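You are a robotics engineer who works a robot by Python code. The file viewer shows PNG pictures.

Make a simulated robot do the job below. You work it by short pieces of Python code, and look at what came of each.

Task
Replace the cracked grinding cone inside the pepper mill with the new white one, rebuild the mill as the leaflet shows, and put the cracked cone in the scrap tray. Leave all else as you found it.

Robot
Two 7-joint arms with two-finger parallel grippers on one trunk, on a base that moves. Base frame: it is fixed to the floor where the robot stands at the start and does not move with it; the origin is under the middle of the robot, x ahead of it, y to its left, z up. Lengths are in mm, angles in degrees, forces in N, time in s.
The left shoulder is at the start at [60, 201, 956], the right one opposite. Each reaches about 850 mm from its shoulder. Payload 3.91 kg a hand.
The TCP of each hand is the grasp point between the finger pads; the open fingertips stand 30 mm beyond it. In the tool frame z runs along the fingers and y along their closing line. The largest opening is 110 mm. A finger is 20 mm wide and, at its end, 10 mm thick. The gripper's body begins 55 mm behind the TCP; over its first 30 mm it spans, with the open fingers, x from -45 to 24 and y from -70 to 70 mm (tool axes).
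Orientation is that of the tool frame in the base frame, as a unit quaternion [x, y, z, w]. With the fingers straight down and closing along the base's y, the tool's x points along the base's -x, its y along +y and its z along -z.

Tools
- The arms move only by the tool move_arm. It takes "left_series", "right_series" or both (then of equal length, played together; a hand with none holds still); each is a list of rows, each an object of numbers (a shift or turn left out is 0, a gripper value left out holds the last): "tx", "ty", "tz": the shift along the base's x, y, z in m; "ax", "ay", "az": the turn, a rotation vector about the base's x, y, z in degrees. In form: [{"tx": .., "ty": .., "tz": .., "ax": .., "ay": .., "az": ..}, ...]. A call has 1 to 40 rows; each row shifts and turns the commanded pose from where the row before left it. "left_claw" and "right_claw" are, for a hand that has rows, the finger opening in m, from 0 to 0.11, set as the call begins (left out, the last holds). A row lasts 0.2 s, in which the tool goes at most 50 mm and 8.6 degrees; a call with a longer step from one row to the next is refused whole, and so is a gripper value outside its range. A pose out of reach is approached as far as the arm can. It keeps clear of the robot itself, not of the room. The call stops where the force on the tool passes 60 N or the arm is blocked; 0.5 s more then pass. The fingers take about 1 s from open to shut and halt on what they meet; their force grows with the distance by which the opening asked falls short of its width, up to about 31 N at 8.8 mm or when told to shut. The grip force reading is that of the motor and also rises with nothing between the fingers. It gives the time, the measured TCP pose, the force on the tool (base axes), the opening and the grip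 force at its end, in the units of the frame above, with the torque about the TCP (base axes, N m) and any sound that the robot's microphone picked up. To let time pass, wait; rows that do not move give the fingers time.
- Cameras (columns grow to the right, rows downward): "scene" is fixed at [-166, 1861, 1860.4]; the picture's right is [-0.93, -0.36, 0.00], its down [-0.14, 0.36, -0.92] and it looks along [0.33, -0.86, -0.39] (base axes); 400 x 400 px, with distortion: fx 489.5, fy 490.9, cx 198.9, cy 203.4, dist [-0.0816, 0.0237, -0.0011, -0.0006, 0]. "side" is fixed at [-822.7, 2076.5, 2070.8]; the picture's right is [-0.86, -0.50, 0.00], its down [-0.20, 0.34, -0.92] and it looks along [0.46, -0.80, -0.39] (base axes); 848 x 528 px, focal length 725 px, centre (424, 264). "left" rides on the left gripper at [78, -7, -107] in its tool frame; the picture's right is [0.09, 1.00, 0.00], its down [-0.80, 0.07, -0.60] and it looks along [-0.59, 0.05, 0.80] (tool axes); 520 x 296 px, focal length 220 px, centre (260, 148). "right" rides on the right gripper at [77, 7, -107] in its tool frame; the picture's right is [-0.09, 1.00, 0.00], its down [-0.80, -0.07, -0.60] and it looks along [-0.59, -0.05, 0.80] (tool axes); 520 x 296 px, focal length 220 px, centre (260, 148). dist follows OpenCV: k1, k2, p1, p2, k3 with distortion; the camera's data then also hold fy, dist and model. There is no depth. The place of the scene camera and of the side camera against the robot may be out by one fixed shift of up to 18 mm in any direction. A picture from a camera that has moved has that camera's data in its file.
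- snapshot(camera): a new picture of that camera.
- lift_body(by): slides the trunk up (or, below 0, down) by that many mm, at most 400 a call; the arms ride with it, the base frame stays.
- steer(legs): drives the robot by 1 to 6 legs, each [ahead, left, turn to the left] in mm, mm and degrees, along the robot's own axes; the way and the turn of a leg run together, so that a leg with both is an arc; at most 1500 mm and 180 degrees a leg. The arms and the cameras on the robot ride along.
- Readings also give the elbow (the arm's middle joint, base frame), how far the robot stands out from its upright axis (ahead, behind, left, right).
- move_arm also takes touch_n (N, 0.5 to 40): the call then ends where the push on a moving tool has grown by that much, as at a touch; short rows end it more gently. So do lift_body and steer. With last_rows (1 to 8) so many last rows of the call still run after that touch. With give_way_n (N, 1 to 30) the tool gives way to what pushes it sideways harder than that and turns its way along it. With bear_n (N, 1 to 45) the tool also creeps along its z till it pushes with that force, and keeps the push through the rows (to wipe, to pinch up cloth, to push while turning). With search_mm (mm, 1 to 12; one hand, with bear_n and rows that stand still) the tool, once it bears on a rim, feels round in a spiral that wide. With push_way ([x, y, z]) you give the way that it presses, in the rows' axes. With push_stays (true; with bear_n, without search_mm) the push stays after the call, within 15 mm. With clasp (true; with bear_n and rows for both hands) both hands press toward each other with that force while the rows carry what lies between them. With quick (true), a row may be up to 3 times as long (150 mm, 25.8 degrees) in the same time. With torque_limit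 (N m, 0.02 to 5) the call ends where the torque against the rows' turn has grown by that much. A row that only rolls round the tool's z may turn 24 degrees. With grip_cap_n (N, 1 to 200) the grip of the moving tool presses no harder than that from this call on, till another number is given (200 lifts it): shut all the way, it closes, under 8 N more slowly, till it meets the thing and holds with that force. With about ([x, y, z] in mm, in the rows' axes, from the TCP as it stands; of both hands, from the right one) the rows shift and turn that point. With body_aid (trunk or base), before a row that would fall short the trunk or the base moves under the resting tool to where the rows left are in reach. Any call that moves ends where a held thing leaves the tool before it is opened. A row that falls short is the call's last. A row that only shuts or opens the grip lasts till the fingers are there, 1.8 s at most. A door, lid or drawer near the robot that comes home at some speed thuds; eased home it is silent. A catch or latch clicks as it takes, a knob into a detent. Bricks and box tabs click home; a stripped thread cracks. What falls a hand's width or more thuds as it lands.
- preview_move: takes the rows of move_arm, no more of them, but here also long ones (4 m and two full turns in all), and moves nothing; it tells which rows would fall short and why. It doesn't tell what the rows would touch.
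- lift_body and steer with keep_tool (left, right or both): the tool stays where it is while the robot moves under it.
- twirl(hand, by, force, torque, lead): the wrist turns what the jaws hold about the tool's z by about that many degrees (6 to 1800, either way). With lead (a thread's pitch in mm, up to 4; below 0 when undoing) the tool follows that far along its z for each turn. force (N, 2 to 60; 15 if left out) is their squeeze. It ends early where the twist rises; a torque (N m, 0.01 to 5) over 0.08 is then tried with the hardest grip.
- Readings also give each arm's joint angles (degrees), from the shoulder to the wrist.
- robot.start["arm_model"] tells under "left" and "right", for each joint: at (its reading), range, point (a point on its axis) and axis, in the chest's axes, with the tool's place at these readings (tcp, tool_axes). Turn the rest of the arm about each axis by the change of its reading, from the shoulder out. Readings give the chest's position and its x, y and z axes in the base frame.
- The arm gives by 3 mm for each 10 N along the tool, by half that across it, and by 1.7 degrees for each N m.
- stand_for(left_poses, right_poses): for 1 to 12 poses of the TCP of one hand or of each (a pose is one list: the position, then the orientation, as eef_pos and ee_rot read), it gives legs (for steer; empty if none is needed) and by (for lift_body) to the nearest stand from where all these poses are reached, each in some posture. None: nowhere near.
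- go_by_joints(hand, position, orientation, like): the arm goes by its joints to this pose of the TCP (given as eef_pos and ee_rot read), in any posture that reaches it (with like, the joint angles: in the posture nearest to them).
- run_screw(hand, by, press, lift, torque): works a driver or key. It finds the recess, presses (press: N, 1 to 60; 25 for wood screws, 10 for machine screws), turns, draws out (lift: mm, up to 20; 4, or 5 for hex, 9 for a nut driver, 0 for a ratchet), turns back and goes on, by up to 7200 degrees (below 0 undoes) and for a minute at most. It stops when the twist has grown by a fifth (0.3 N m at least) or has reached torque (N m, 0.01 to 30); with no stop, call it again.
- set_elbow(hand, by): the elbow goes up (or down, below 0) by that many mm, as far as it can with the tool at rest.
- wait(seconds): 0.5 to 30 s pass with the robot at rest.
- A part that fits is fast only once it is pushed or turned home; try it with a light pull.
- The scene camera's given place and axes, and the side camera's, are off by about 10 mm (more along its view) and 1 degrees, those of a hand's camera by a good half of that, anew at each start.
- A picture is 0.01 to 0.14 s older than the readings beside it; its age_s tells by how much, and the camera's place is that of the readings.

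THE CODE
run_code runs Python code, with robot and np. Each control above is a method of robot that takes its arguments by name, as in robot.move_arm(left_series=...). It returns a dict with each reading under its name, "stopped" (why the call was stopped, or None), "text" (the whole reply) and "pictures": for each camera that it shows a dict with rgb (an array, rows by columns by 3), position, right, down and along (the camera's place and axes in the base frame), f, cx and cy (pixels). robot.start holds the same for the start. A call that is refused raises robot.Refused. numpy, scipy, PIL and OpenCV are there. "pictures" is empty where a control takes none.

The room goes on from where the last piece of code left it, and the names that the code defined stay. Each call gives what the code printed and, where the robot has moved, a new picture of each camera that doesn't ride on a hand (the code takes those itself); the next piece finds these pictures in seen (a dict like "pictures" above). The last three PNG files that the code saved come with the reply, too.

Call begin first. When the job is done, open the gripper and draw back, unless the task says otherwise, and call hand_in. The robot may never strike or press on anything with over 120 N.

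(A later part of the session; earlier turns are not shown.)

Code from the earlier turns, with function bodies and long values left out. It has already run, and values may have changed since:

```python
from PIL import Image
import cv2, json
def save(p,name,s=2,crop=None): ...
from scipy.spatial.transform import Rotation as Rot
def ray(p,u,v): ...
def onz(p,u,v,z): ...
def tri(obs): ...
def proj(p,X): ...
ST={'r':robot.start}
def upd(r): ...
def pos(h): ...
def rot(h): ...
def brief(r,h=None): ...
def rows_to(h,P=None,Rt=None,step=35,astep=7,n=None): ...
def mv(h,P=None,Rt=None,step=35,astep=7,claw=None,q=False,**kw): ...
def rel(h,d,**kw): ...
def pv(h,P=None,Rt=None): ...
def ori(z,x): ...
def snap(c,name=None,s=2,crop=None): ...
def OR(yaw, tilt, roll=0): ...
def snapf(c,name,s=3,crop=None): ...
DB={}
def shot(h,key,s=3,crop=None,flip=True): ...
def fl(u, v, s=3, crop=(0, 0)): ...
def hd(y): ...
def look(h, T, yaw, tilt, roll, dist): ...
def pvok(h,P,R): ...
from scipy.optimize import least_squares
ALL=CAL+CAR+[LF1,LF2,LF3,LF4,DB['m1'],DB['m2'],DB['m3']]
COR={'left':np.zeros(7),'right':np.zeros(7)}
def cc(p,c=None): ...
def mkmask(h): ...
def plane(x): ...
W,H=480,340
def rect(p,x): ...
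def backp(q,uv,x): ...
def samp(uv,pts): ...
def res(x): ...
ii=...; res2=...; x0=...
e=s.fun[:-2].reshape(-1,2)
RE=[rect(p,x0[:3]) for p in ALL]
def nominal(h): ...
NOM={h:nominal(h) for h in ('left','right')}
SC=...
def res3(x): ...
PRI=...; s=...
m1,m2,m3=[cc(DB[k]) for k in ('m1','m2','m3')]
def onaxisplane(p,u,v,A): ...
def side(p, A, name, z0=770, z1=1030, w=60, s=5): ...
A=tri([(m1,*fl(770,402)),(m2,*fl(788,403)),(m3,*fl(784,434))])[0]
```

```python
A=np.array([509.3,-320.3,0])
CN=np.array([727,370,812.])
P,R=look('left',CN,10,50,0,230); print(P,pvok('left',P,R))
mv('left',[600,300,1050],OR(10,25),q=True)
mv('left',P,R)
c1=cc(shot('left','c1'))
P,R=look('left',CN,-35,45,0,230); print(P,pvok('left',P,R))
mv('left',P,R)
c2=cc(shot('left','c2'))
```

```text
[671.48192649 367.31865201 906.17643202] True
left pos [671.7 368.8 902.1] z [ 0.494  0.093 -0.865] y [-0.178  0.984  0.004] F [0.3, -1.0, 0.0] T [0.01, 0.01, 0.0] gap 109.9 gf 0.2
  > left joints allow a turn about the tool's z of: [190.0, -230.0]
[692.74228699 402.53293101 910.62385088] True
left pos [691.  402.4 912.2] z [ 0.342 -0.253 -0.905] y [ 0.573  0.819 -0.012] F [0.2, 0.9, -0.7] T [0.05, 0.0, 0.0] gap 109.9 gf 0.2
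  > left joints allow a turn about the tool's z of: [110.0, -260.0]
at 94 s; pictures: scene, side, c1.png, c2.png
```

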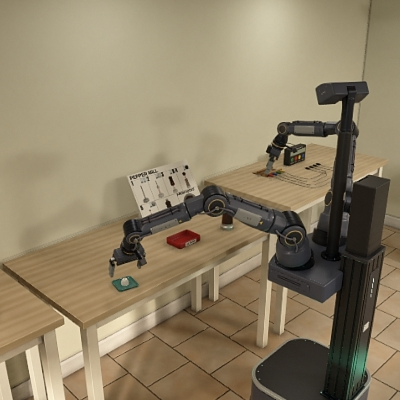

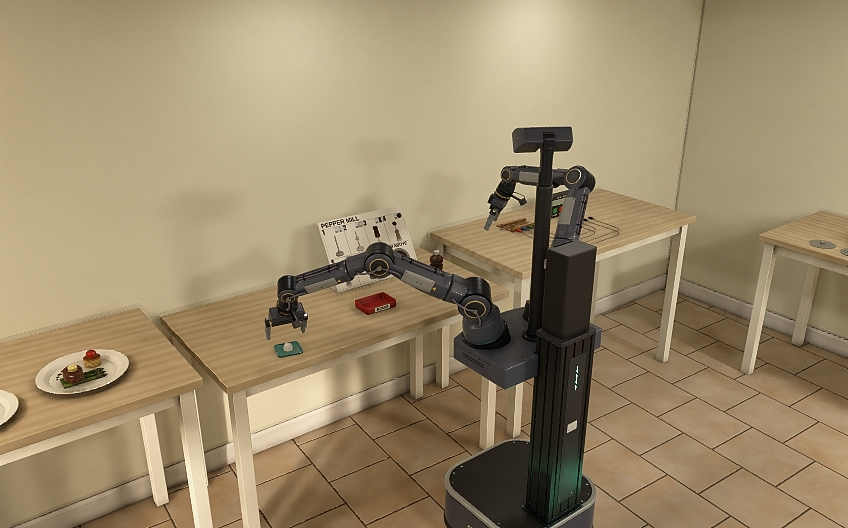

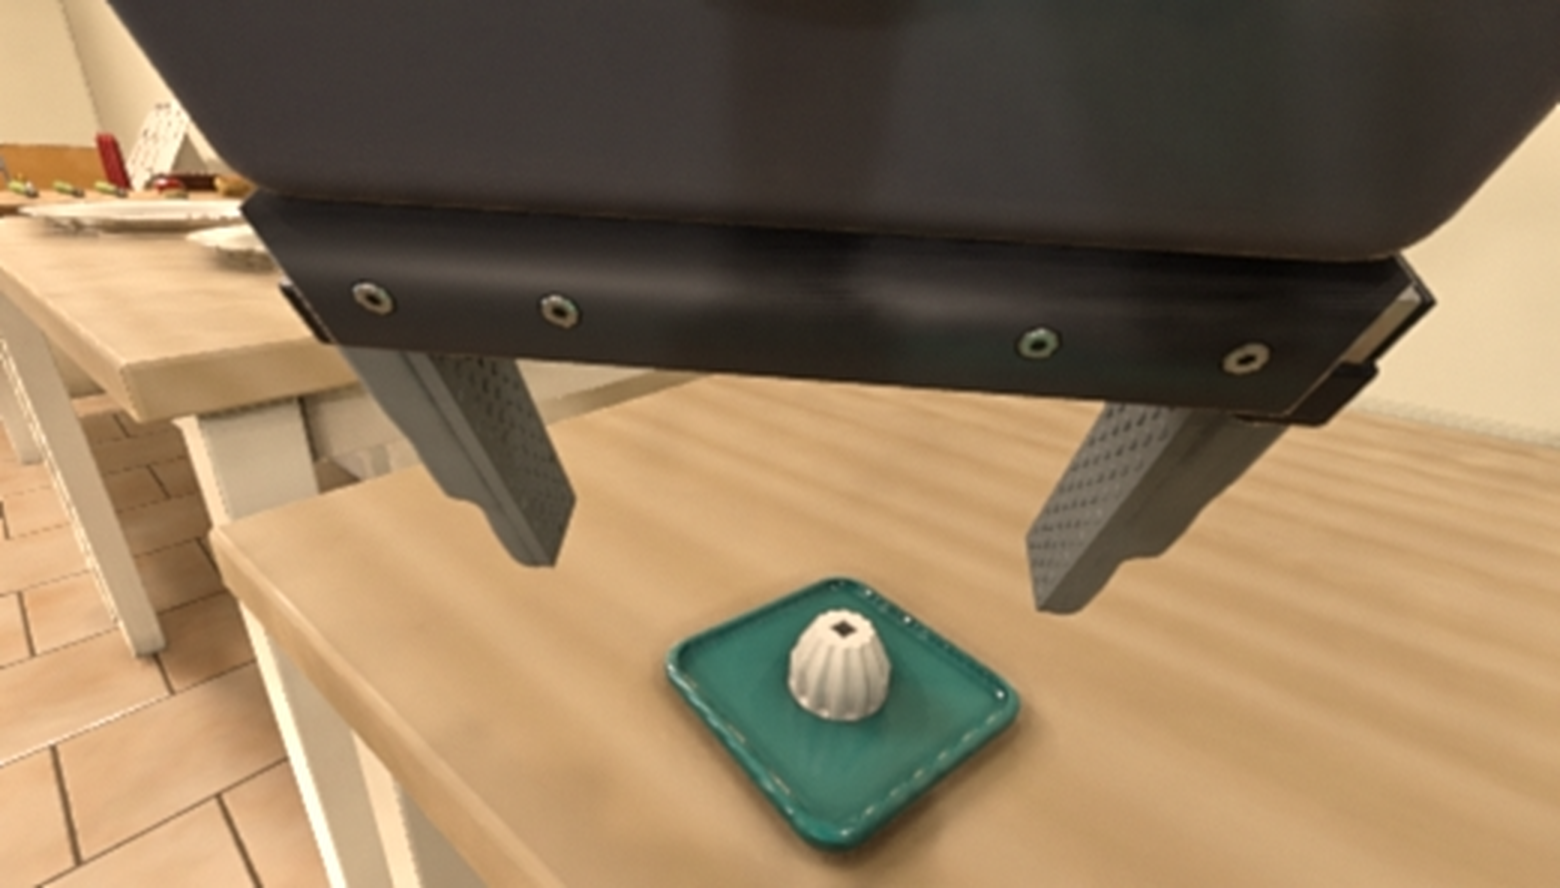

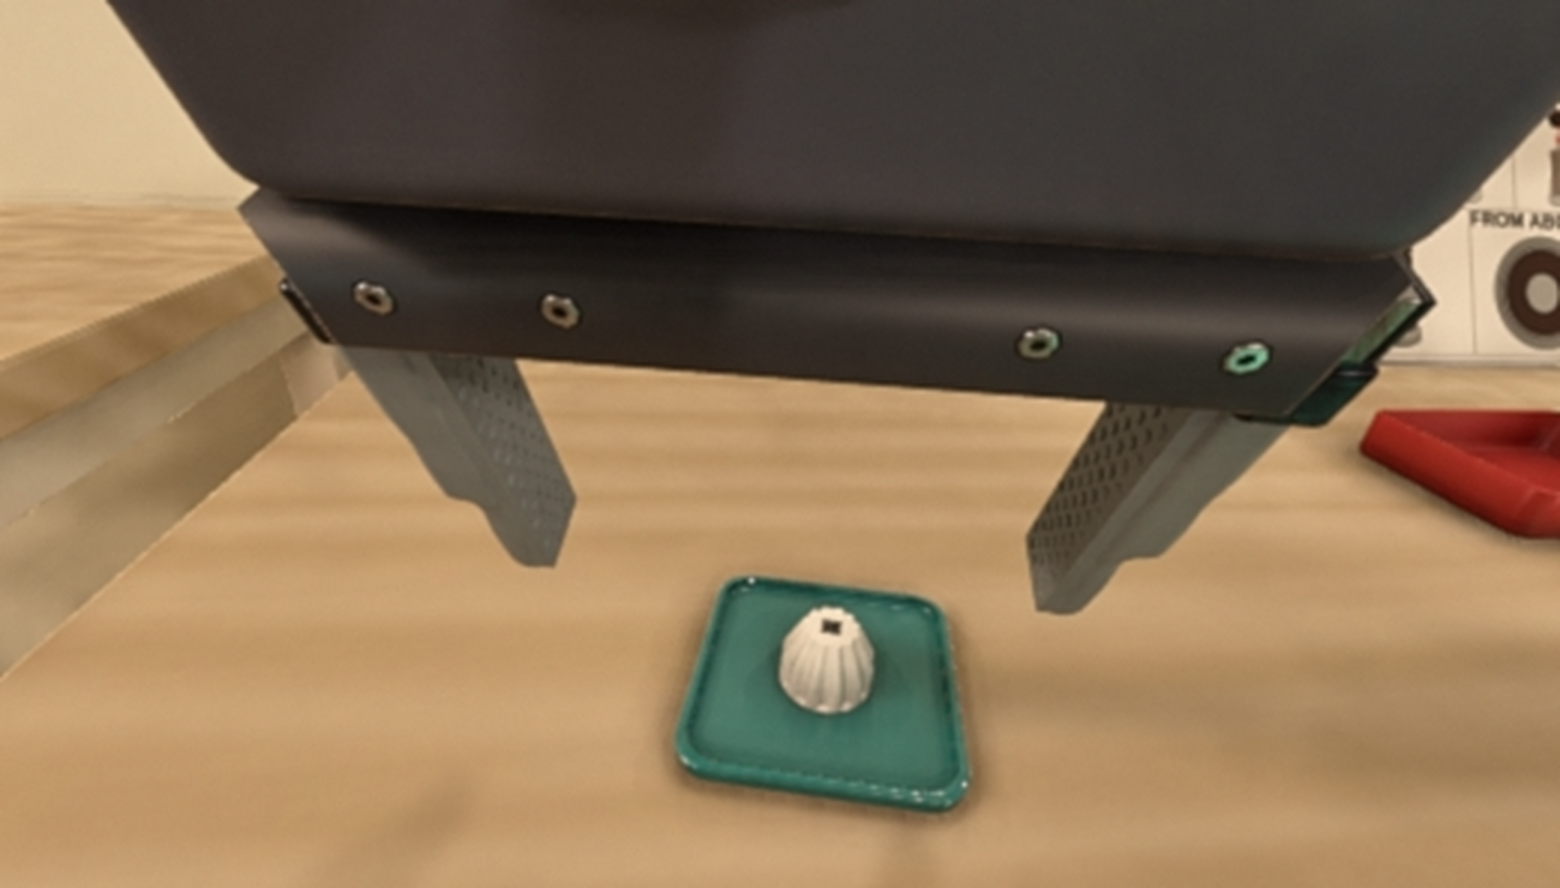

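```python
CT=tri([(c1,*fl(844,629)),(c2,*fl(832,626))]);print(CT);CT=CT[0]
def top(p,C,name=None,w=30,s=10):
    # picture resampled on the level plane through C; up = +x, left = +y
    uu,vv=np.meshgrid(np.arange(-w*s,w*s)/s,np.arange(-w*s,w*s)/s)
    X=np.array(C,float)+np.stack([-vv,-uu,0*uu],-1)
    uv=proj(p,X.reshape(-1,3)).reshape(*uu.shape,2).astype(np.float32)-0.5
    im=cv2.remap(p['rgb'],uv[...,0],uv[...,1],cv2.INTER_CUBIC)
    for u in range(-(w//10)*10,w,10):
        c=(u+w)*s
        cv2.line(im,(c,0),(c,20 if u==0 else 10),(0,0,255),1);cv2.line(im,(0,c),(20 if u==0 else 10,c),(0,0,255),1)
    cv2.circle(im,(w*s,w*s),1,(255,0,0),-1)
    if name: Image.fromarray(im).save(name)
    return im
Image.fromarray(np.hstack([top(p,CT,None,25,12) for p in (c1,c2)])).save('t.png')
Image.fromarray(np.hstack([side(p,CT,None,780,850,40,8) for p in (c1,c2)])).save('s.png')
print(c1['position'],c2['position'])
for a,b in [((833,578),(738,578)),((668,661),(683,765)),((838,848),(960,803))]: print(tri([(c1,*fl(*a)),(c2,*fl(*b))]))
```

```text
(array([725.1, 361.7, 827.1]), [1.2, 1.2])
[551.29182802 344.54266399 962.86357931] [595.10067826 467.40489467 984.58111403]
(array([772.5, 372.6, 814.7]), [2.6, 2.6])
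(array([716. , 419.4, 805.3]), [0.5, 0.5])
(array([668.4, 351.9, 802.8]), [0.4, 0.4])
at 94 s; pictures: t.png, s.png
```

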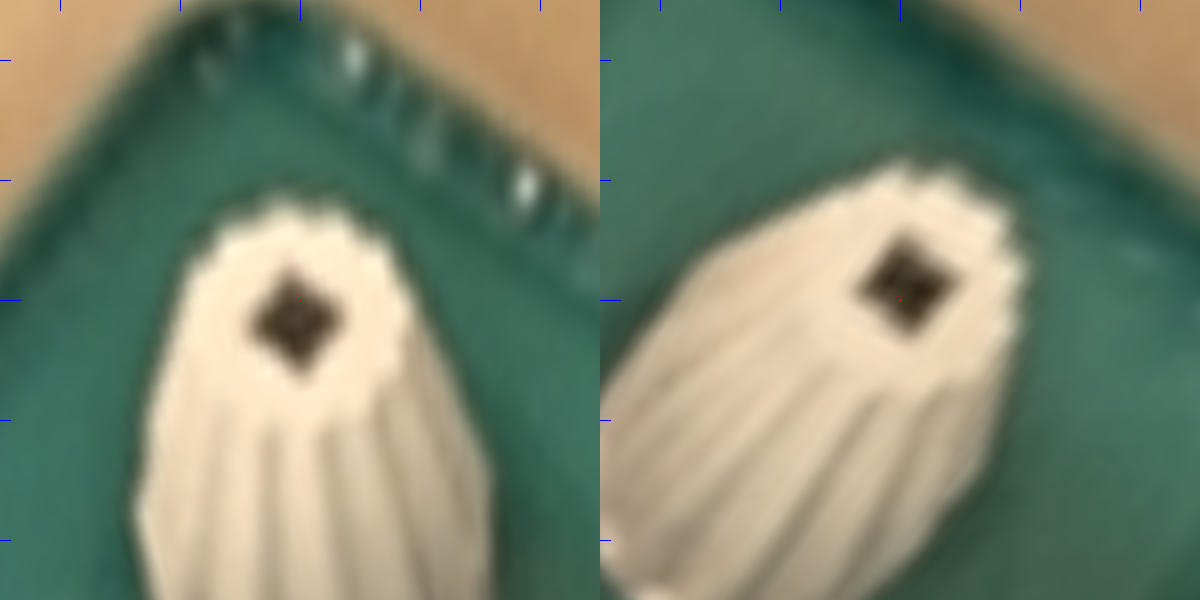

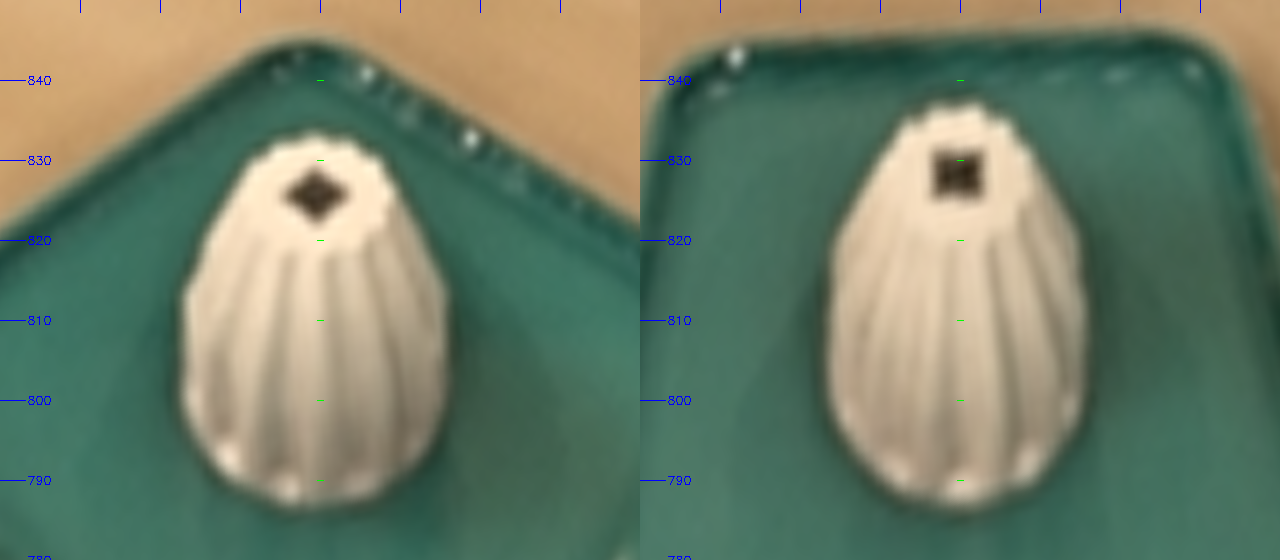

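```python
mv('left',[600,250,1050],OR(-22,15),q=True)
def grasp(X,yaw,tilt,roll,dz):
    R=OR(yaw,tilt,roll); return np.array(X,float)-R.apply([0,0,dz]),R
print(ST['r']['right_joint angles'],ST['r']['trunk travel left (down, up)'],ST['r']['chest position'])
def pvseq(h,poses):
    rows=[];p0,r0=pos(h),rot(h)
    for P,R in poses:
        d=np.array(P)-p0;a=(R*r0.inv()).as_rotvec(degrees=True)
        rows.append(dict(tx=d[0]/1000,ty=d[1]/1000,tz=d[2]/1000,ax=a[0],ay=a[1],az=a[2]));p0,r0=np.array(P),R
    print(robot.preview_move(**{h+'_series':rows})['text'])
for yaw in (20,45,65):
  for sg in (1,-1):
    P,R=grasp(A+[0,0,817],yaw,60,180,22)
    Q=P-hd(yaw)*130
    print(yaw,sg)
    pvseq('right',[(Q+[0,0,200],OR(yaw,45,sg*60)),(Q+[0,0,200],OR(yaw,60,sg*120)),(Q+[0,0,200],R),(Q+[0,0,30],R),(P,R)])
```

```text
[37.8, 20.0, 43.1, 84.4, -25.0, 65.1, -26.4] [-500.0, 90.0] [-19.2, -30.8, 1056.2]
20 1
every row is in reach
20 -1
every row is in reach
45 1
every row is in reach
45 -1
right hand would fall short: row 3, 4, 5 (row 3: joint 7 at its end (1 is at the shoulder); short by 0.0 mm and 40.0 degrees; another posture of the arm reaches the last pose; with body_aid the robot looks for a place from which the rows are in reach)
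65 1
every row is in reach
65 -1
right hand would fall short: row 2, 3, 4, 5 (row 2: joint 7 at its end (1 is at the shoulder); short by 0.0 mm and 6.0 degrees; another posture of the arm reaches the last pose; with body_aid the robot looks for a place from which the rows are in reach)
at 96 s; pictures: scene, side
```

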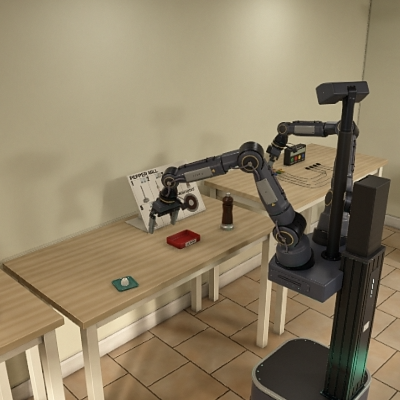

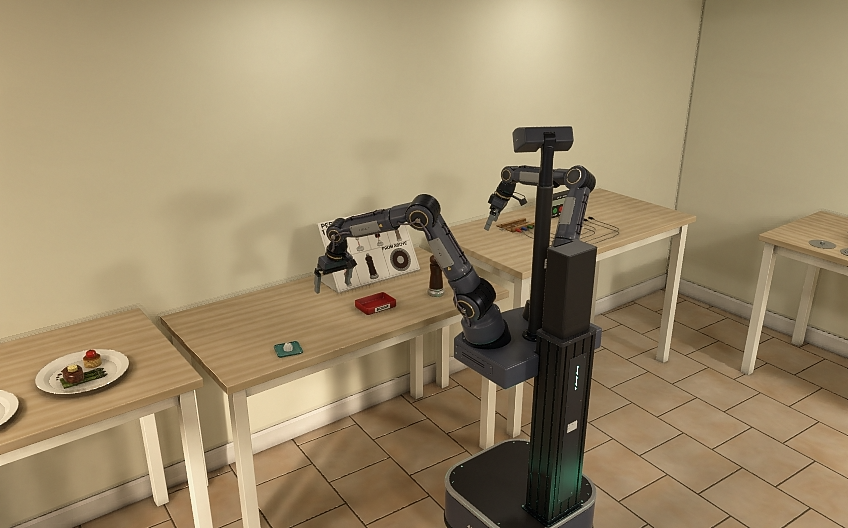

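```python
YR=35
PB,RB=grasp(A+[0,0,817],YR,60,180,22)
Q=PB-hd(YR)*100
mv('right',Q+[0,0,230],OR(YR,45,60),q=True)
mv('right',Q+[0,0,220],OR(YR,60,120),q=True)
mv('right',Q+[0,0,200],RB)
CMD={};LOG={'left':[],'right':[]}
def sync(h): CMD[h]=[pos(h),rot(h)];LOG[h]=[]
def go(h,P=None,Rt=None,step=35,astep=7,claw=None,q=False,hold=0,**kw):
    P0,R0=CMD[h]
    P=P0 if P is None else np.array(P,float); Rt=R0 if Rt is None else Rt
    d=P-P0;a=(Rt*R0.inv()).as_rotvec(degrees=True)
    n=int(max(1,np.ceil(np.linalg.norm(d)/step),np.ceil(np.linalg.norm(a)/astep)))
    rows=[dict(tx=d[0]/n/1000,ty=d[1]/n/1000,tz=d[2]/n/1000,ax=a[0]/n,ay=a[1]/n,az=a[2]/n) for _ in range(n)]+[dict(tx=0)]*hold
    while rows:
        k={h+'_series':rows[:40]}; rows=rows[40:]
        if claw is not None: k[h+'_claw']=claw/1000
        r=upd(robot.move_arm(**k,**kw))
        if r['stopped']: break
    if r['stopped']: sync(h)
    else:
        CMD[h]=[P.copy(),Rt]; LOG[h].append(np.r_[pos(h)-P,(rot(h)*Rt.inv()).as_rotvec(degrees=True)])
    if not q or r['stopped']:
        brief(r,h)
        if not r['stopped']: print('   err',LOG[h][-1].round(2))
    return r
def gorel(h,d,**kw): return go(h,CMD[h][0]+np.array(d,float),**kw)
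def rebias(h,n=99):
    b=np.mean(LOG[h][-n:],0); print('bias',b.round(2),'sd',np.std(LOG[h][-n:],0).round(2),len(LOG[h][-n:]))
    CMD[h]=[CMD[h][0]+b[:3],Rot.from_rotvec(b[3:],degrees=True)*CMD[h][1]];LOG[h]=[]
sync('right');sync('left')
for z in range(180,40,-15): go('right',Q+[0,0,z],RB,q=True)
print(np.round(LOG['right'],2)); rebias('right')
b1=cc(shot('right','b1',flip=False))
```

```text
right pos [ 411.9 -390.1 1026.6] z [ 0.709  0.493 -0.505] y [ 0.573 -0.82   0.003] F [0.1, 0.5, -0.1] T [0.0, -0.03, 0.0] gap 110.0 gf 0.0
  > right joints allow a turn about the tool's z of: [110.0, -330.0]
[[-2.38 -0.11 -0.2  -0.18 -0.28 -0.36]
 [-0.28 -1.81  1.   -0.12 -0.32 -0.18]
 [-0.98  0.29  1.3   0.   -0.38 -0.14]
 [-2.28  1.69  2.1  -0.08 -0.3  -0.03]
 [-1.48  1.59  1.7   0.   -0.38 -0.14]
 [-2.18  2.39  1.    0.   -0.38 -0.14]
 [-0.88  0.29  0.7  -0.09 -0.41 -0.19]
 [-0.88  1.29  0.5  -0.09 -0.41 -0.19]
 [-0.38  1.49  1.   -0.09 -0.41 -0.19]
 [-1.58  2.19  0.2  -0.08 -0.3  -0.03]]
bias [-1.33  0.93  0.93 -0.07 -0.36 -0.16] sd [0.73 1.21 0.65 0.06 0.05 0.09] 10
at 108 s; pictures: scene, side, b1.png
```

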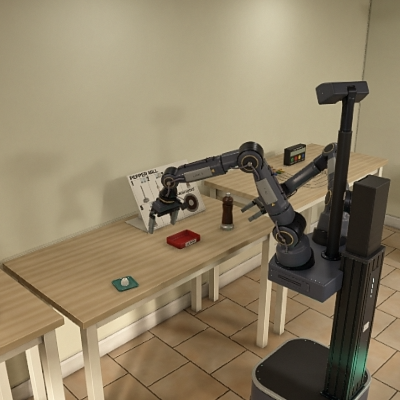

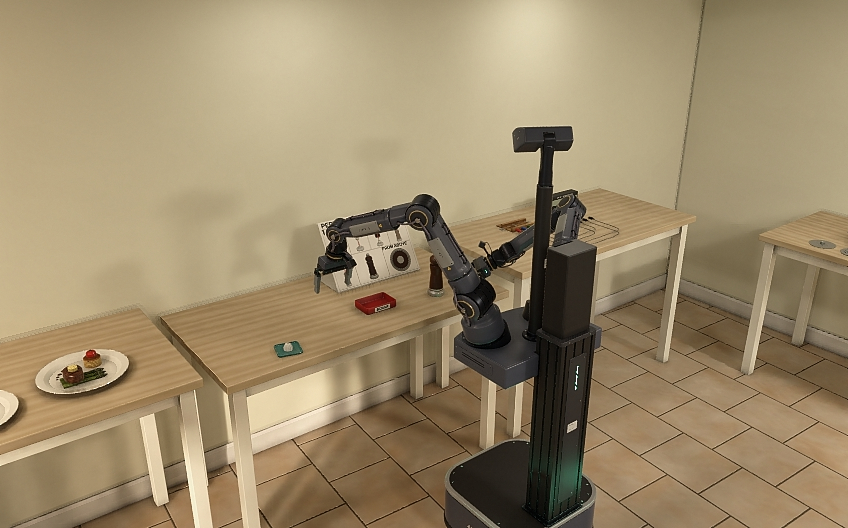

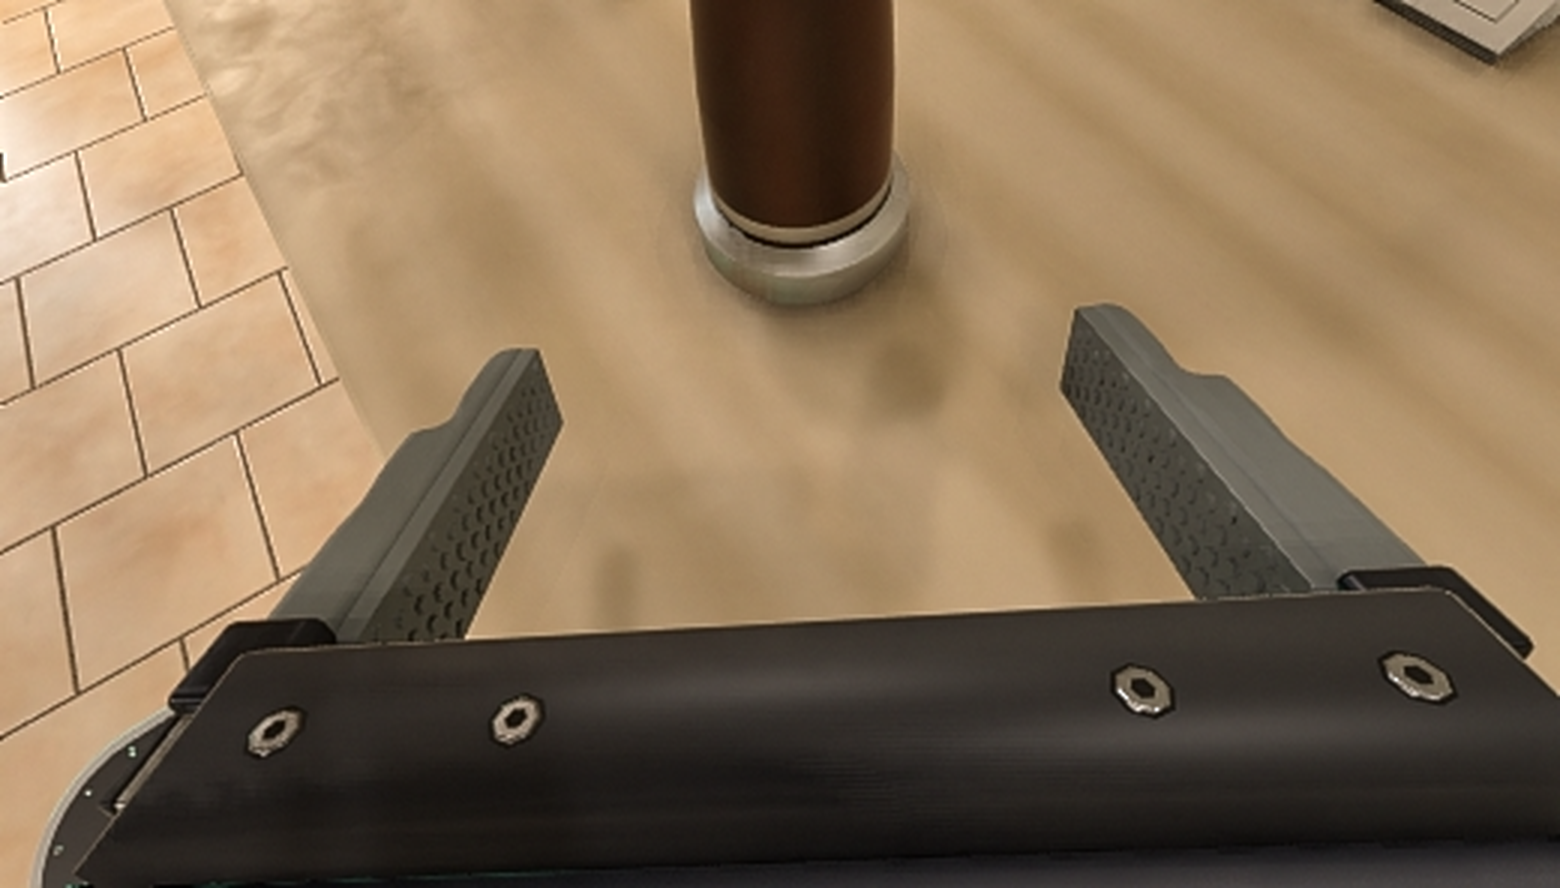

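```python
def camtcp(h):
    p=snap(h);R=Rot.from_matrix(np.stack([p['right'],p['down'],p['along']],1)@np.linalg.inv(np.stack([NOM[h][k] for k in('right','down','along')],1)))
    return p['position']-R.apply(NOM[h]['position'])
Q=PB-hd(YR)*60
for z in (35,30,25,20,15,10):
    go('right',Q+[0,0,z],RB,q=True); print(LOG['right'][-1][:3].round(1),(camtcp('right')-CMD['right'][0]).round(1))
r=go('right',Q+[0,0,-10],RB,step=1,touch_n=3)
print('lowest corner z',pos('right')[2]-15-8.66)
```

```text
[-0.8  1.3  0.3] [-1.9  1.6  0.5]
[-0.3  1.9 -0.3] [-1.3  2.9  0.6]
[-0.9  1.8  1.1] [-1.4  0.3 -0.8]
[-0.7  1.4  1.3] [-0.6  1.8  0.5]
[1.5 0.  0.6] [-0.1  1.  -0.2]
[-0.3  0.5  0.2] [0.2 0.6 0.1]
right pos [ 445.1 -365.2  824.1] z [ 0.703  0.503 -0.504] y [ 0.579 -0.815 -0.006] F [0.2, 0.3, 0.3] T [0.01, 0.04, -0.01] gap 110.0 gf 0.1
STOPPED stopped in row 17 (right hand): the force on the tool changed by as much as was asked; the commanded pose now lies on the row's line, as far along as the tool got
  > right joints allow a turn about the tool's z of: [140.0, -310.0]
  > stopped in row 17 (right hand): the force on the tool changed by as much as was asked; the commanded pose now lies on the row's line, as far along as the tool got
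lowest corner z 800.44
at 116 s; pictures: scene, side
```

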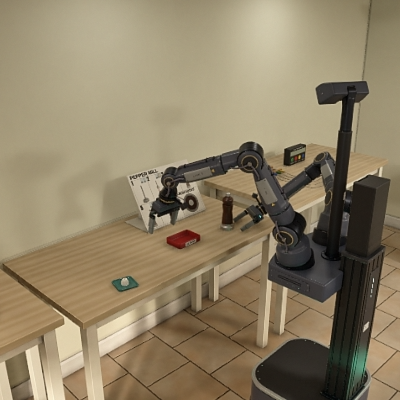

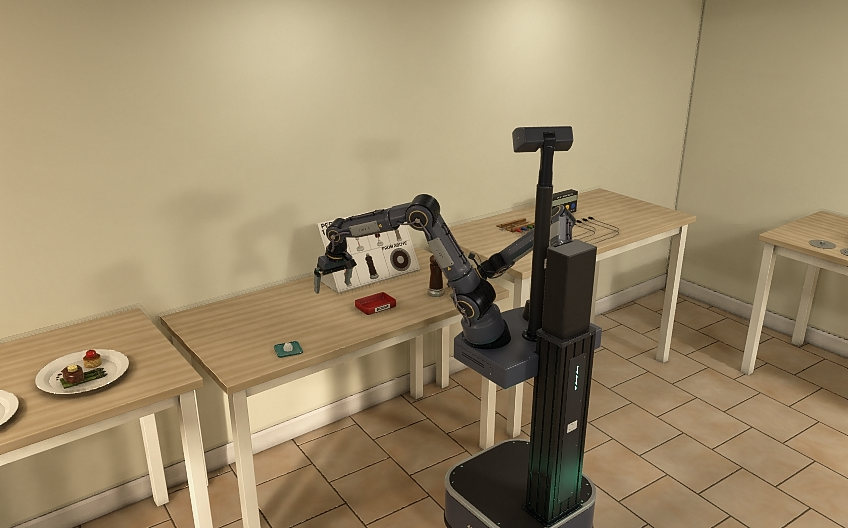

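```python
def go(h,P=None,Rt=None,step=35,astep=7,claw=None,q=False,hold=0,**kw):
    P0,R0=CMD[h]
    P=P0 if P is None else np.array(P,float); Rt=R0 if Rt is None else Rt
    d=P-P0;a=(Rt*R0.inv()).as_rotvec(degrees=True)
    n=int(max(1,np.ceil(np.linalg.norm(d)/step),np.ceil(np.linalg.norm(a)/astep)))
    rows=[dict(tx=d[0]/n/1000,ty=d[1]/n/1000,tz=d[2]/n/1000,ax=a[0]/n,ay=a[1]/n,az=a[2]/n) for _ in range(n)]+[dict(tx=0)]*hold
    while rows:
        k={h+'_series':rows[:40]}; rows=rows[40:]
        if claw is not None: k[h+'_claw']=claw/1000
        r=upd(robot.move_arm(**k,**kw))
        if r['stopped']: break
    if r['stopped']:
        if np.linalg.norm(a)<0.05 and np.linalg.norm(d)>0.5 and "row's line" in r['stopped']:
            u=d/np.linalg.norm(d); CMD[h]=[P0+u*((pos(h)-P0)@u),R0]; LOG[h]=[]
        else: sync(h)
    else:
        CMD[h]=[P.copy(),Rt]; LOG[h].append(np.r_[pos(h)-P,(rot(h)*Rt.inv()).as_rotvec(degrees=True)])
    if not q or r['stopped']:
        brief(r,h)
        if not r['stopped']: print('   err',LOG[h][-1].round(2))
    return r
def brief(r,h=None):
    for k in ([h] if h else ['left','right']):
        Mx=Rot.from_quat(r[k+'_ee_rot']).as_matrix()
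        print(k,np.round(r[k+'_eef_pos'],1),'z',Mx[:,2].round(3),'y',Mx[:,1].round(3),'F',r[k+'_force'],'T',r[k+'_ft_torque'],'gap',r[k+'_finger_gap'],'gf',r[k+'_finger_force'])
    if r['stopped'] and r['stopped'] not in r['text']: print('STOPPED',r['stopped'])
    for l in r['text'].split('\n'):
        if not any(l.startswith(s) for s in ('t:','left_','right_','trunk travel','robot x','stands out','chest','left joints allow','right joints allow')): print('  >',l)
def camat(p,P,R):
    q=dict(p);N=NOM[p['h']]
    q.update(position=np.array(P)+R.apply(N['position']),right=R.apply(N['right']),down=R.apply(N['down']),along=R.apply(N['along']));return cc(q)
def shotc(h,key,**kw):
    p=shot(h,key,**kw); p['cmd']=[CMD[h][0].copy(),CMD[h][1]]; return camat(p,CMD[h][0],rot(h))
def circ(C,r,n=48):
    t=np.linspace(0,2*np.pi,n,endpoint=False);return np.array(C,float)+r*np.stack([np.cos(t),np.sin(t),0*t],1)
def over(p,pts,name,s=3,crop=None,flip=False):
    im=cv2.resize(p['rgb'],None,fx=s,fy=s,interpolation=cv2.INTER_CUBIC)
    for u,v in np.atleast_2d(proj(p,pts)): cv2.circle(im,(int(round(u*s-.5)),int(round(v*s-.5))),1,(0,255,0),-1)
    if crop: im=im[crop[1]*s:crop[3]*s,crop[0]*s:crop[2]*s]
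    if flip: im=im[::-1,::-1]
    if name: Image.fromarray(np.ascontiguousarray(im)).save(name)
    return im
PB[2]=827.5
go('right',[Q[0],Q[1],829],RB,q=True)
for d in (50,40,30,20,10): go('right',PB-hd(YR)*d+[0,0,1],RB,q=True)
rebias('right')
go('right',PB,RB)
b2=shotc('right','b2',flip=False)
over(b2,np.vstack([circ(A+[0,0,800.5],36.5),circ(A+[0,0,816],36.5)]),'b2.png')
```

```text
bias [ 0.03  0.19  0.62 -0.13 -0.29 -0.22] sd [0.5  0.66 0.83 0.08 0.02 0.06] 6
right [ 494.7 -331.3  829. ] z [ 0.714  0.491 -0.498] y [ 0.57  -0.822  0.006] F [1.2, 1.1, 0.1] T [-0.01, 0.0, 0.02] gap 110.0 gf 0.1
   err [ 1.01 -0.07  1.5  -0.23 -0.29 -0.26]
at 121 s; pictures: scene, side, b2.png
```

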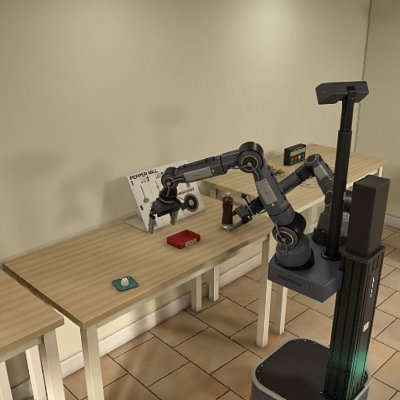

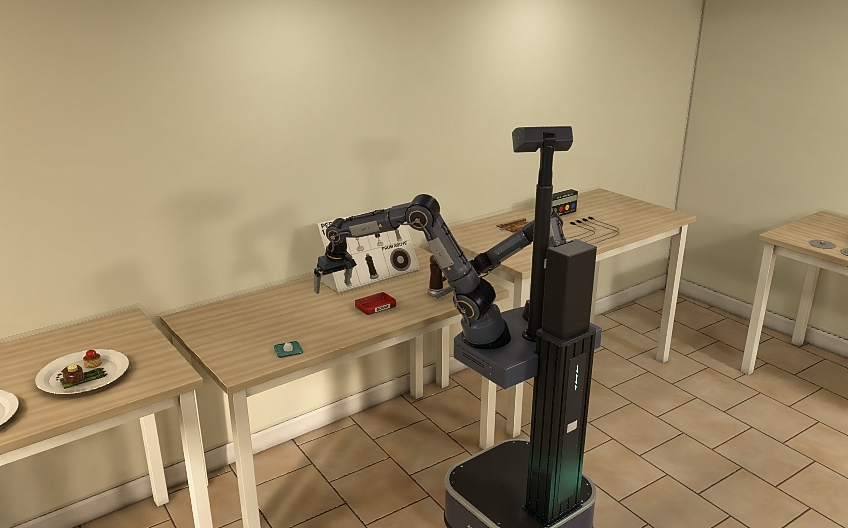

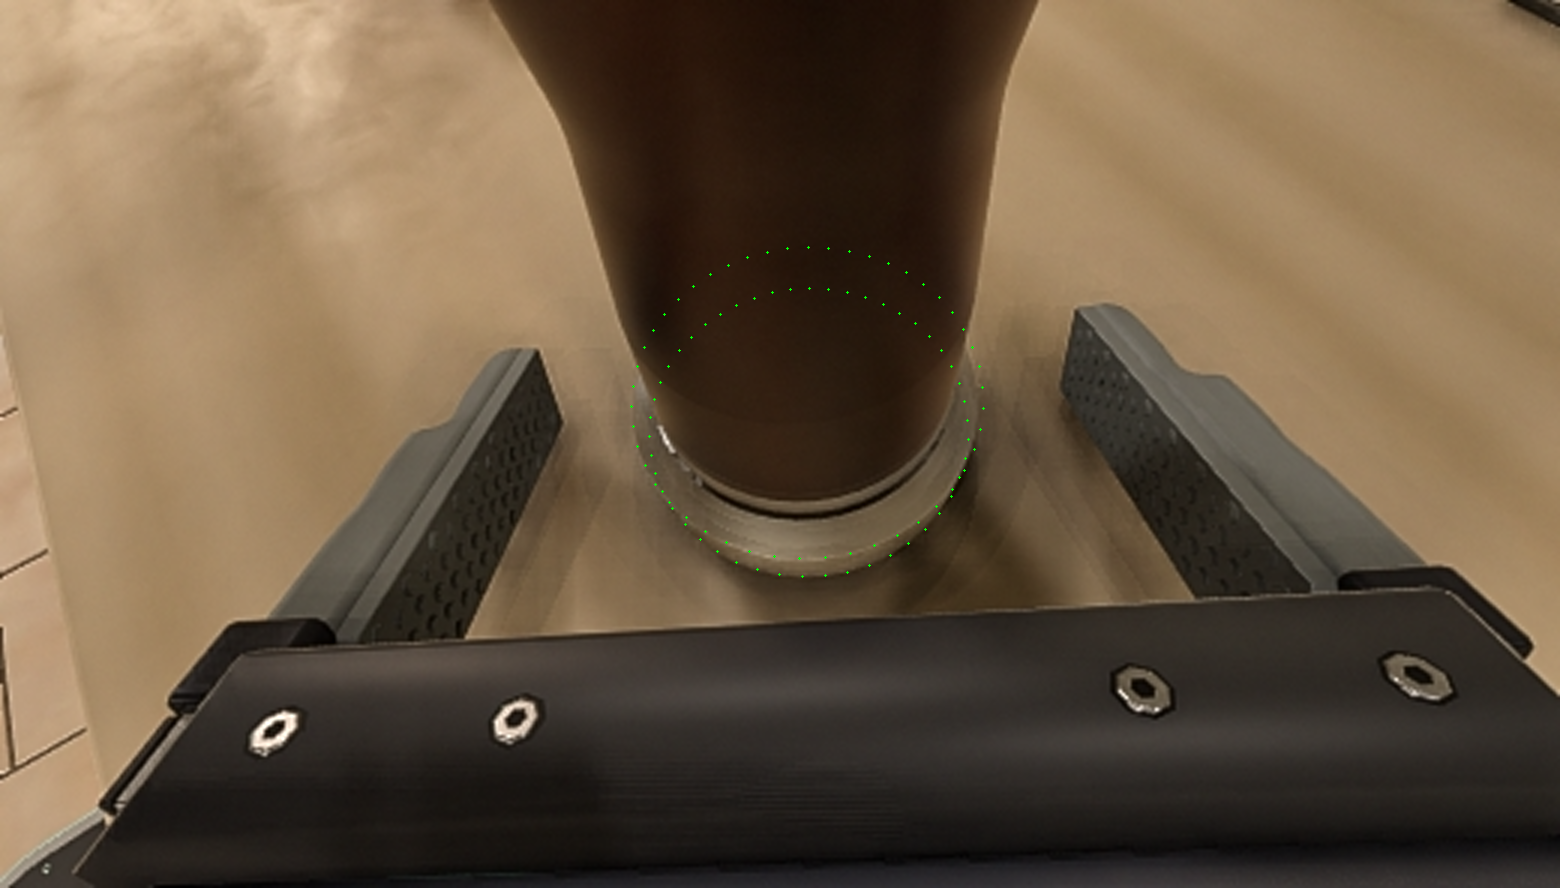

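```python
go('right',claw=0,hold=6)
b3=shotc('right','b3',flip=False)
YL=-60
KN=A+[0,0,1007]
pvseq('left',[([560,-100,1100],OR(-40,0)),(A+[0,0,1080],OR(YL,0)),(KN,OR(YL,0))])
go('left',[560,-100,1100],OR(-40,0),q=True)
for i,(y,z) in enumerate([(-45,1100),(-50,1090),(-55,1080),(-65,1070),(-70,1060),(YL,1050)]):
    go('left',A+[0,0,z],OR(y,0),q=True,claw=50)
print(np.round(LOG['left'],2))
rebias('left',6)
go('left',A+[0,0,1040],OR(YL,0))
k1=shotc('left','k1')
over(k1,np.vstack([circ(A+[0,0,988.5],12.3,24),circ(A+[0,0,978],12.3,24),circ(A+[0,0,956],27.5)]),'k1.png',5,(170,20,350,180),True)
```

```text
right [ 493.5 -331.6  828.5] z [ 0.709  0.497 -0.5  ] y [ 0.574 -0.819  0.001] F [0.0, 1.8, 0.3] T [-0.01, -0.12, 0.0] gap 71.3 gf 30.7
   err [-0.19 -0.37  1.   -0.06 -0.03  0.03]
every row is in reach
[[-0.7   3.4  -0.2  -0.29 -0.14  0.01]
 [-2.4   1.7  -0.6  -0.06  0.15  0.18]
 [-1.    1.8  -0.3  -0.36  0.04 -0.05]
 [-2.1   1.6  -0.8  -0.26  0.    0.23]
 [ 0.4   2.8  -1.3   0.12  0.19  0.  ]
 [-1.3   1.7  -0.8  -0.19  0.13  0.11]
 [ 0.    0.7  -0.2  -0.14  0.21  0.25]]
bias [-1.07  1.72 -0.67 -0.15  0.12  0.12] sd [1.02 0.61 0.36 0.15 0.08 0.11] 6
left [ 510.4 -320.1 1039.4] z [ 0.002  0.003 -1.   ] y [0.868 0.496 0.003] F [0.5, -0.2, -0.3] T [-0.02, 0.01, -0.03] gap 49.8 gf 0.0
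   err [ 1.1   0.2  -0.6   0.2  -0.11 -0.26]
at 134 s; pictures: scene, side, b3.png, k1.png
```

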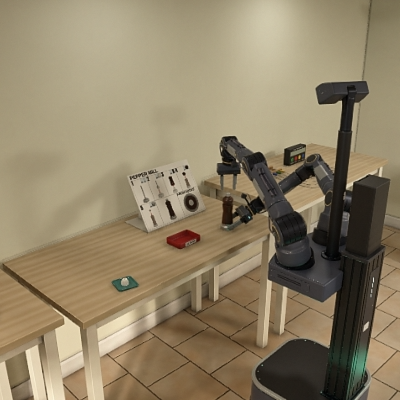

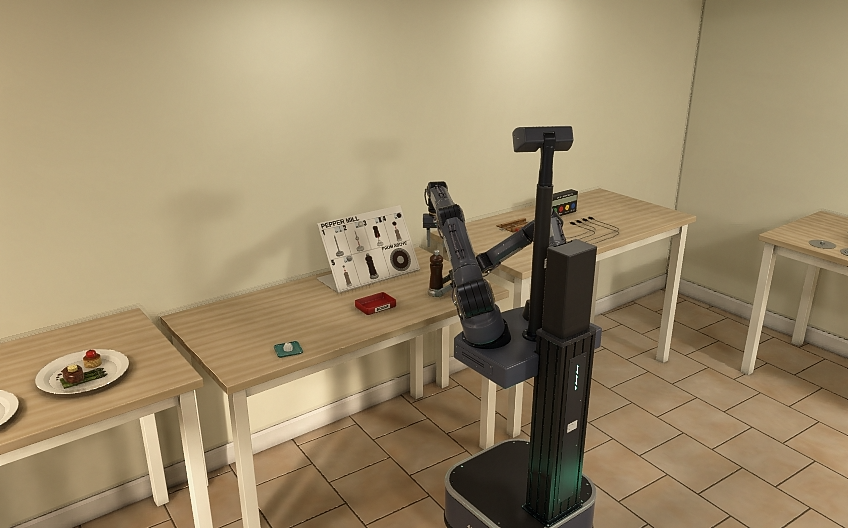

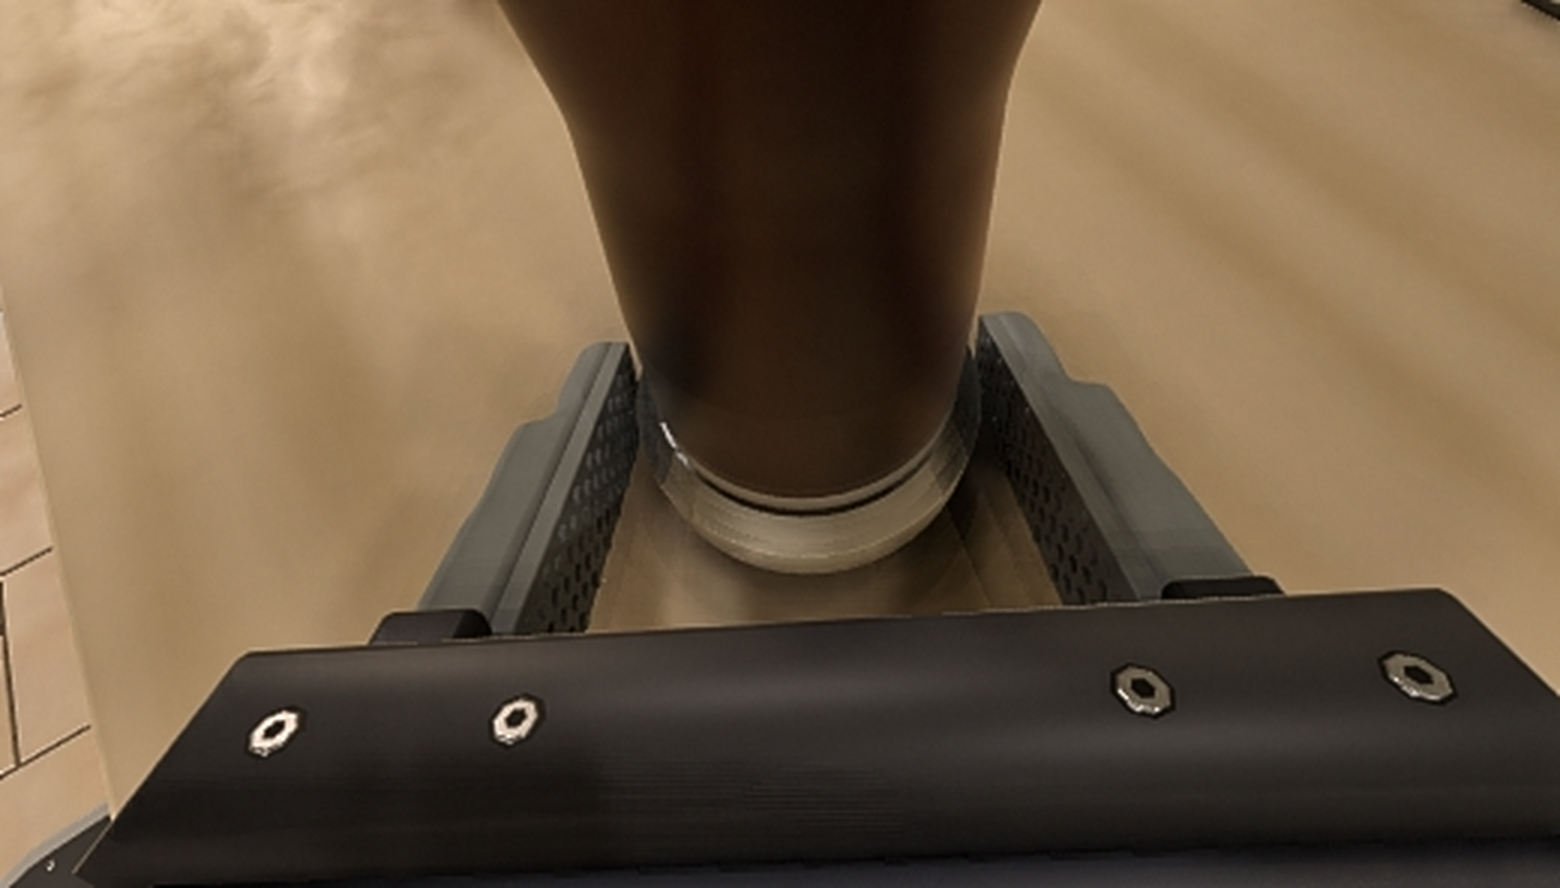

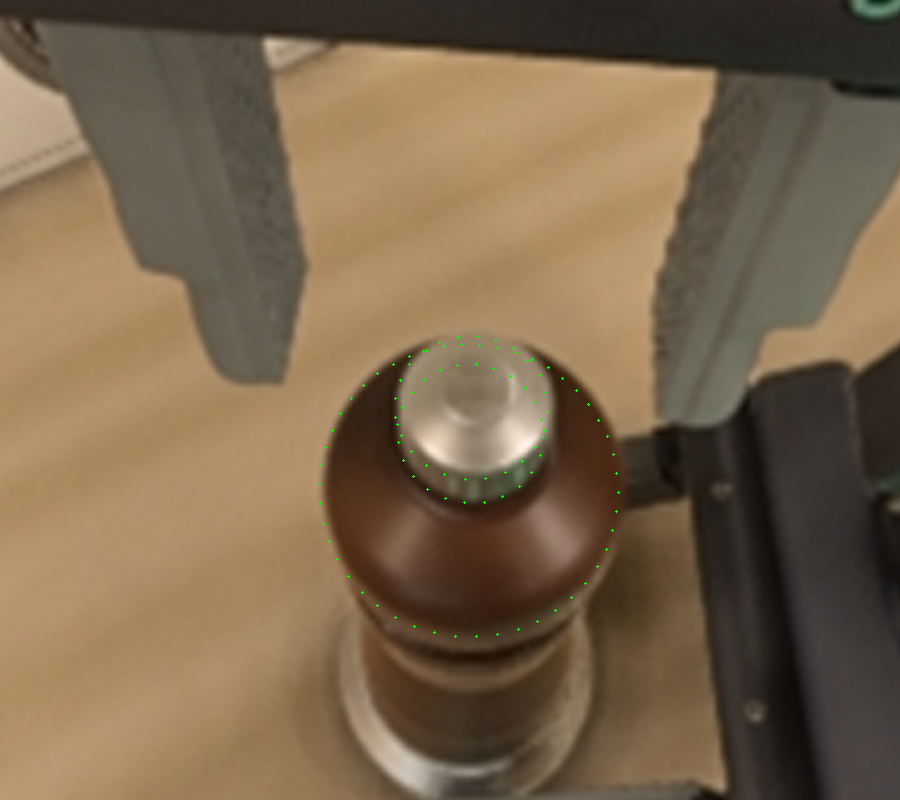

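```python
print(ST['r']['text'])
ims=[];KS=[]
for y in (-60,-150,-60,30,-60):
    go('left',A+[0,0,1030],OR(y,0),q=True,hold=2)
    p=shotc('left','k'); KS.append(p)
    ims.append(over(p,np.vstack([circ(A+[0,0,988.5],12.3,24),circ(A+[0,0,978],12.3,24)]),None,8,(222,65,288,135),True))
    print(LOG['left'][-1].round(2))
Image.fromarray(np.hstack([ims[0],ims[1],ims[3]])).save('k.png')
```

```text
t: 133.8
left_eef_pos: [510.4, -320.1, 1039.4]
left_ee_rot: [0.502, 0.865, 0.002, 0.0]
left_force: [0.5, -0.2, -0.3]
left_ft_torque: [-0.02, 0.01, -0.03]
left_finger_gap: 49.8
left_finger_force: 0.0
left_joint angles: [-31.9, 68.0, -5.8, 29.4, -12.4, 92.5, -8.2]
left_elbow: [316.8, -73.2, 1232.8]
right_eef_pos: [493.4, -332.1, 828.5]
right_ee_rot: [0.825, 0.261, 0.478, -0.15]
right_force: [0.8, 2.8, 0.0]
right_ft_torque: [-0.01, 0.11, 0.1]
right_finger_gap: 71.3
right_finger_force: 31.1
right_joint angles: [33.8, 67.1, 35.7, 92.2, 45.9, 12.2, 49.3]
right_elbow: [119.0, -533.3, 1123.4]
left joints allow a turn about the tool's z of: [170.0, -190.0]
trunk travel left (down, up): [-501.0, 89.0]
robot x, y, heading: [-20.6, -29.4, -22.2]
stands out: [654.0, 287.0, 296.0, 492.0]
chest position: [-18.7, -32.1, 1057.1]
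chest axes: [[0.9243, -0.3817, -0.0027], [0.3817, 0.9243, 0.0008], [0.0022, -0.0018, 1.0]]
[-0.5   2.   -1.9   0.14 -0.21 -0.26]
[ 1.5   1.6   0.4  -0.03  0.11 -0.09]
[ 1.1   1.6   0.    0.    0.   -0.16]
[ 0.7   0.7   2.7   0.25 -0.05 -0.09]
[ 1.    1.3   0.2  -0.06 -0.1  -0.16]
at 147 s; pictures: scene, side, k.png
```

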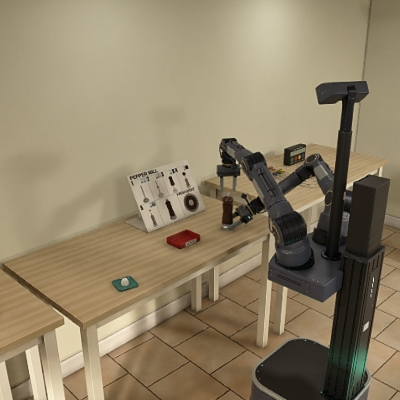

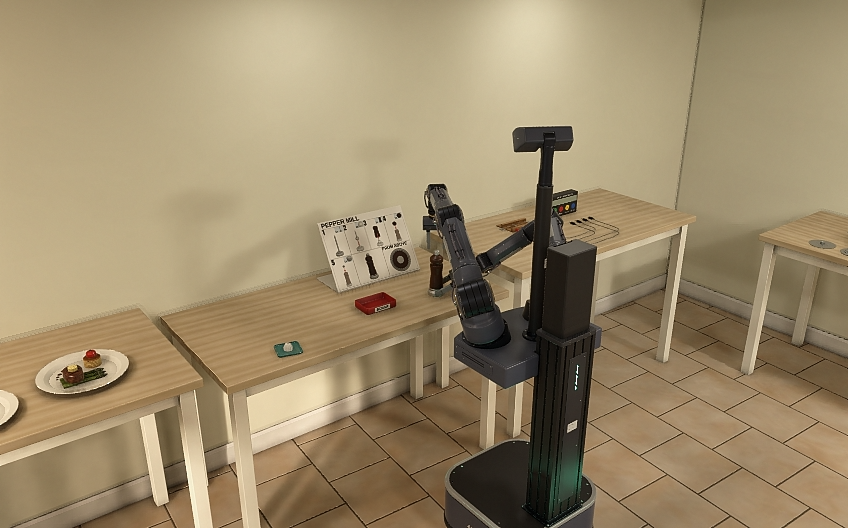

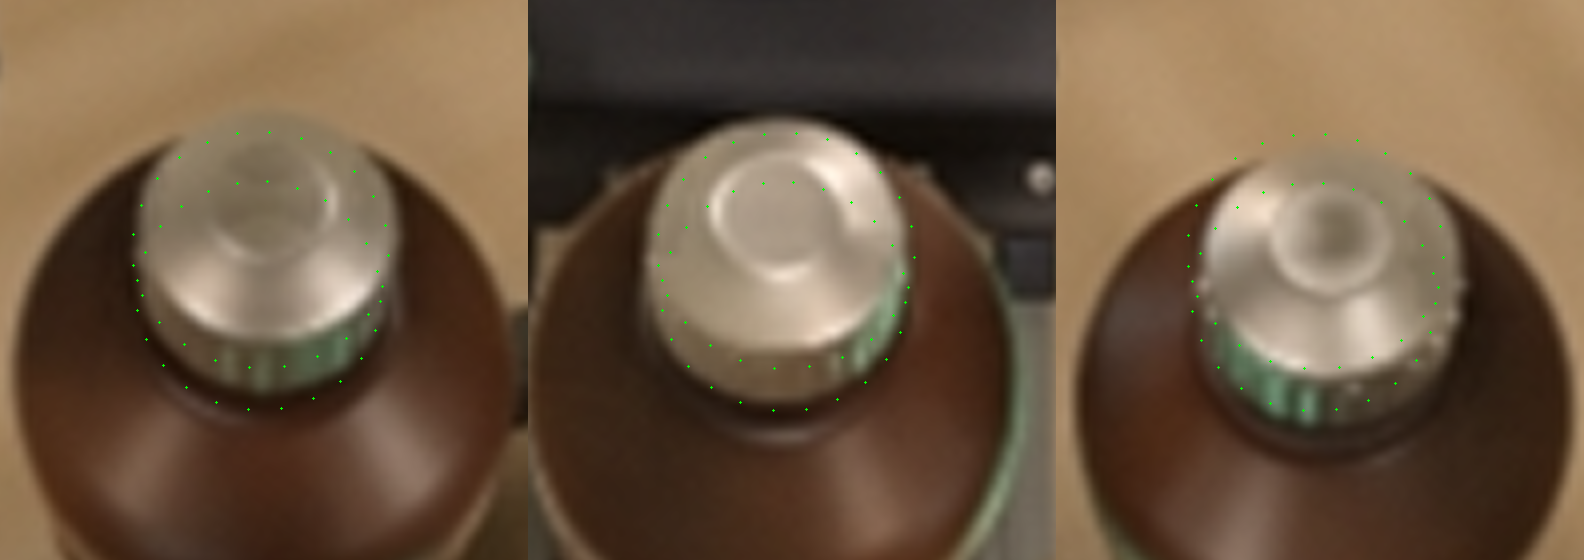

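```python
AL=A+[0.1,-2.0,0]
go('left',AL+[0,0,1020],OR(YL,0),q=True,claw=40)
go('left',AL+[0,0,1007],OR(YL,0),step=5,hold=2)
p=shotc('left','k2')
over(p,np.vstack([circ(AL+[0,0,988.5],12.3,24),circ(AL+[0,0,978],12.3,24)]),'k2.png',8,(200,60,310,160),True)
save(snap('side'),'s.png',8,(405,225,475,305))
```

```text
left [ 511.  -322.4 1007.1] z [ 0.002  0.003 -1.   ] y [0.867 0.498 0.003] F [-0.4, 0.5, -0.3] T [0.01, 0.0, -0.03] gap 40.0 gf 0.0
   err [ 1.6  -0.1   0.1   0.2  -0.11 -0.1 ]
at 149 s; pictures: scene, side, k2.png, s.png
```

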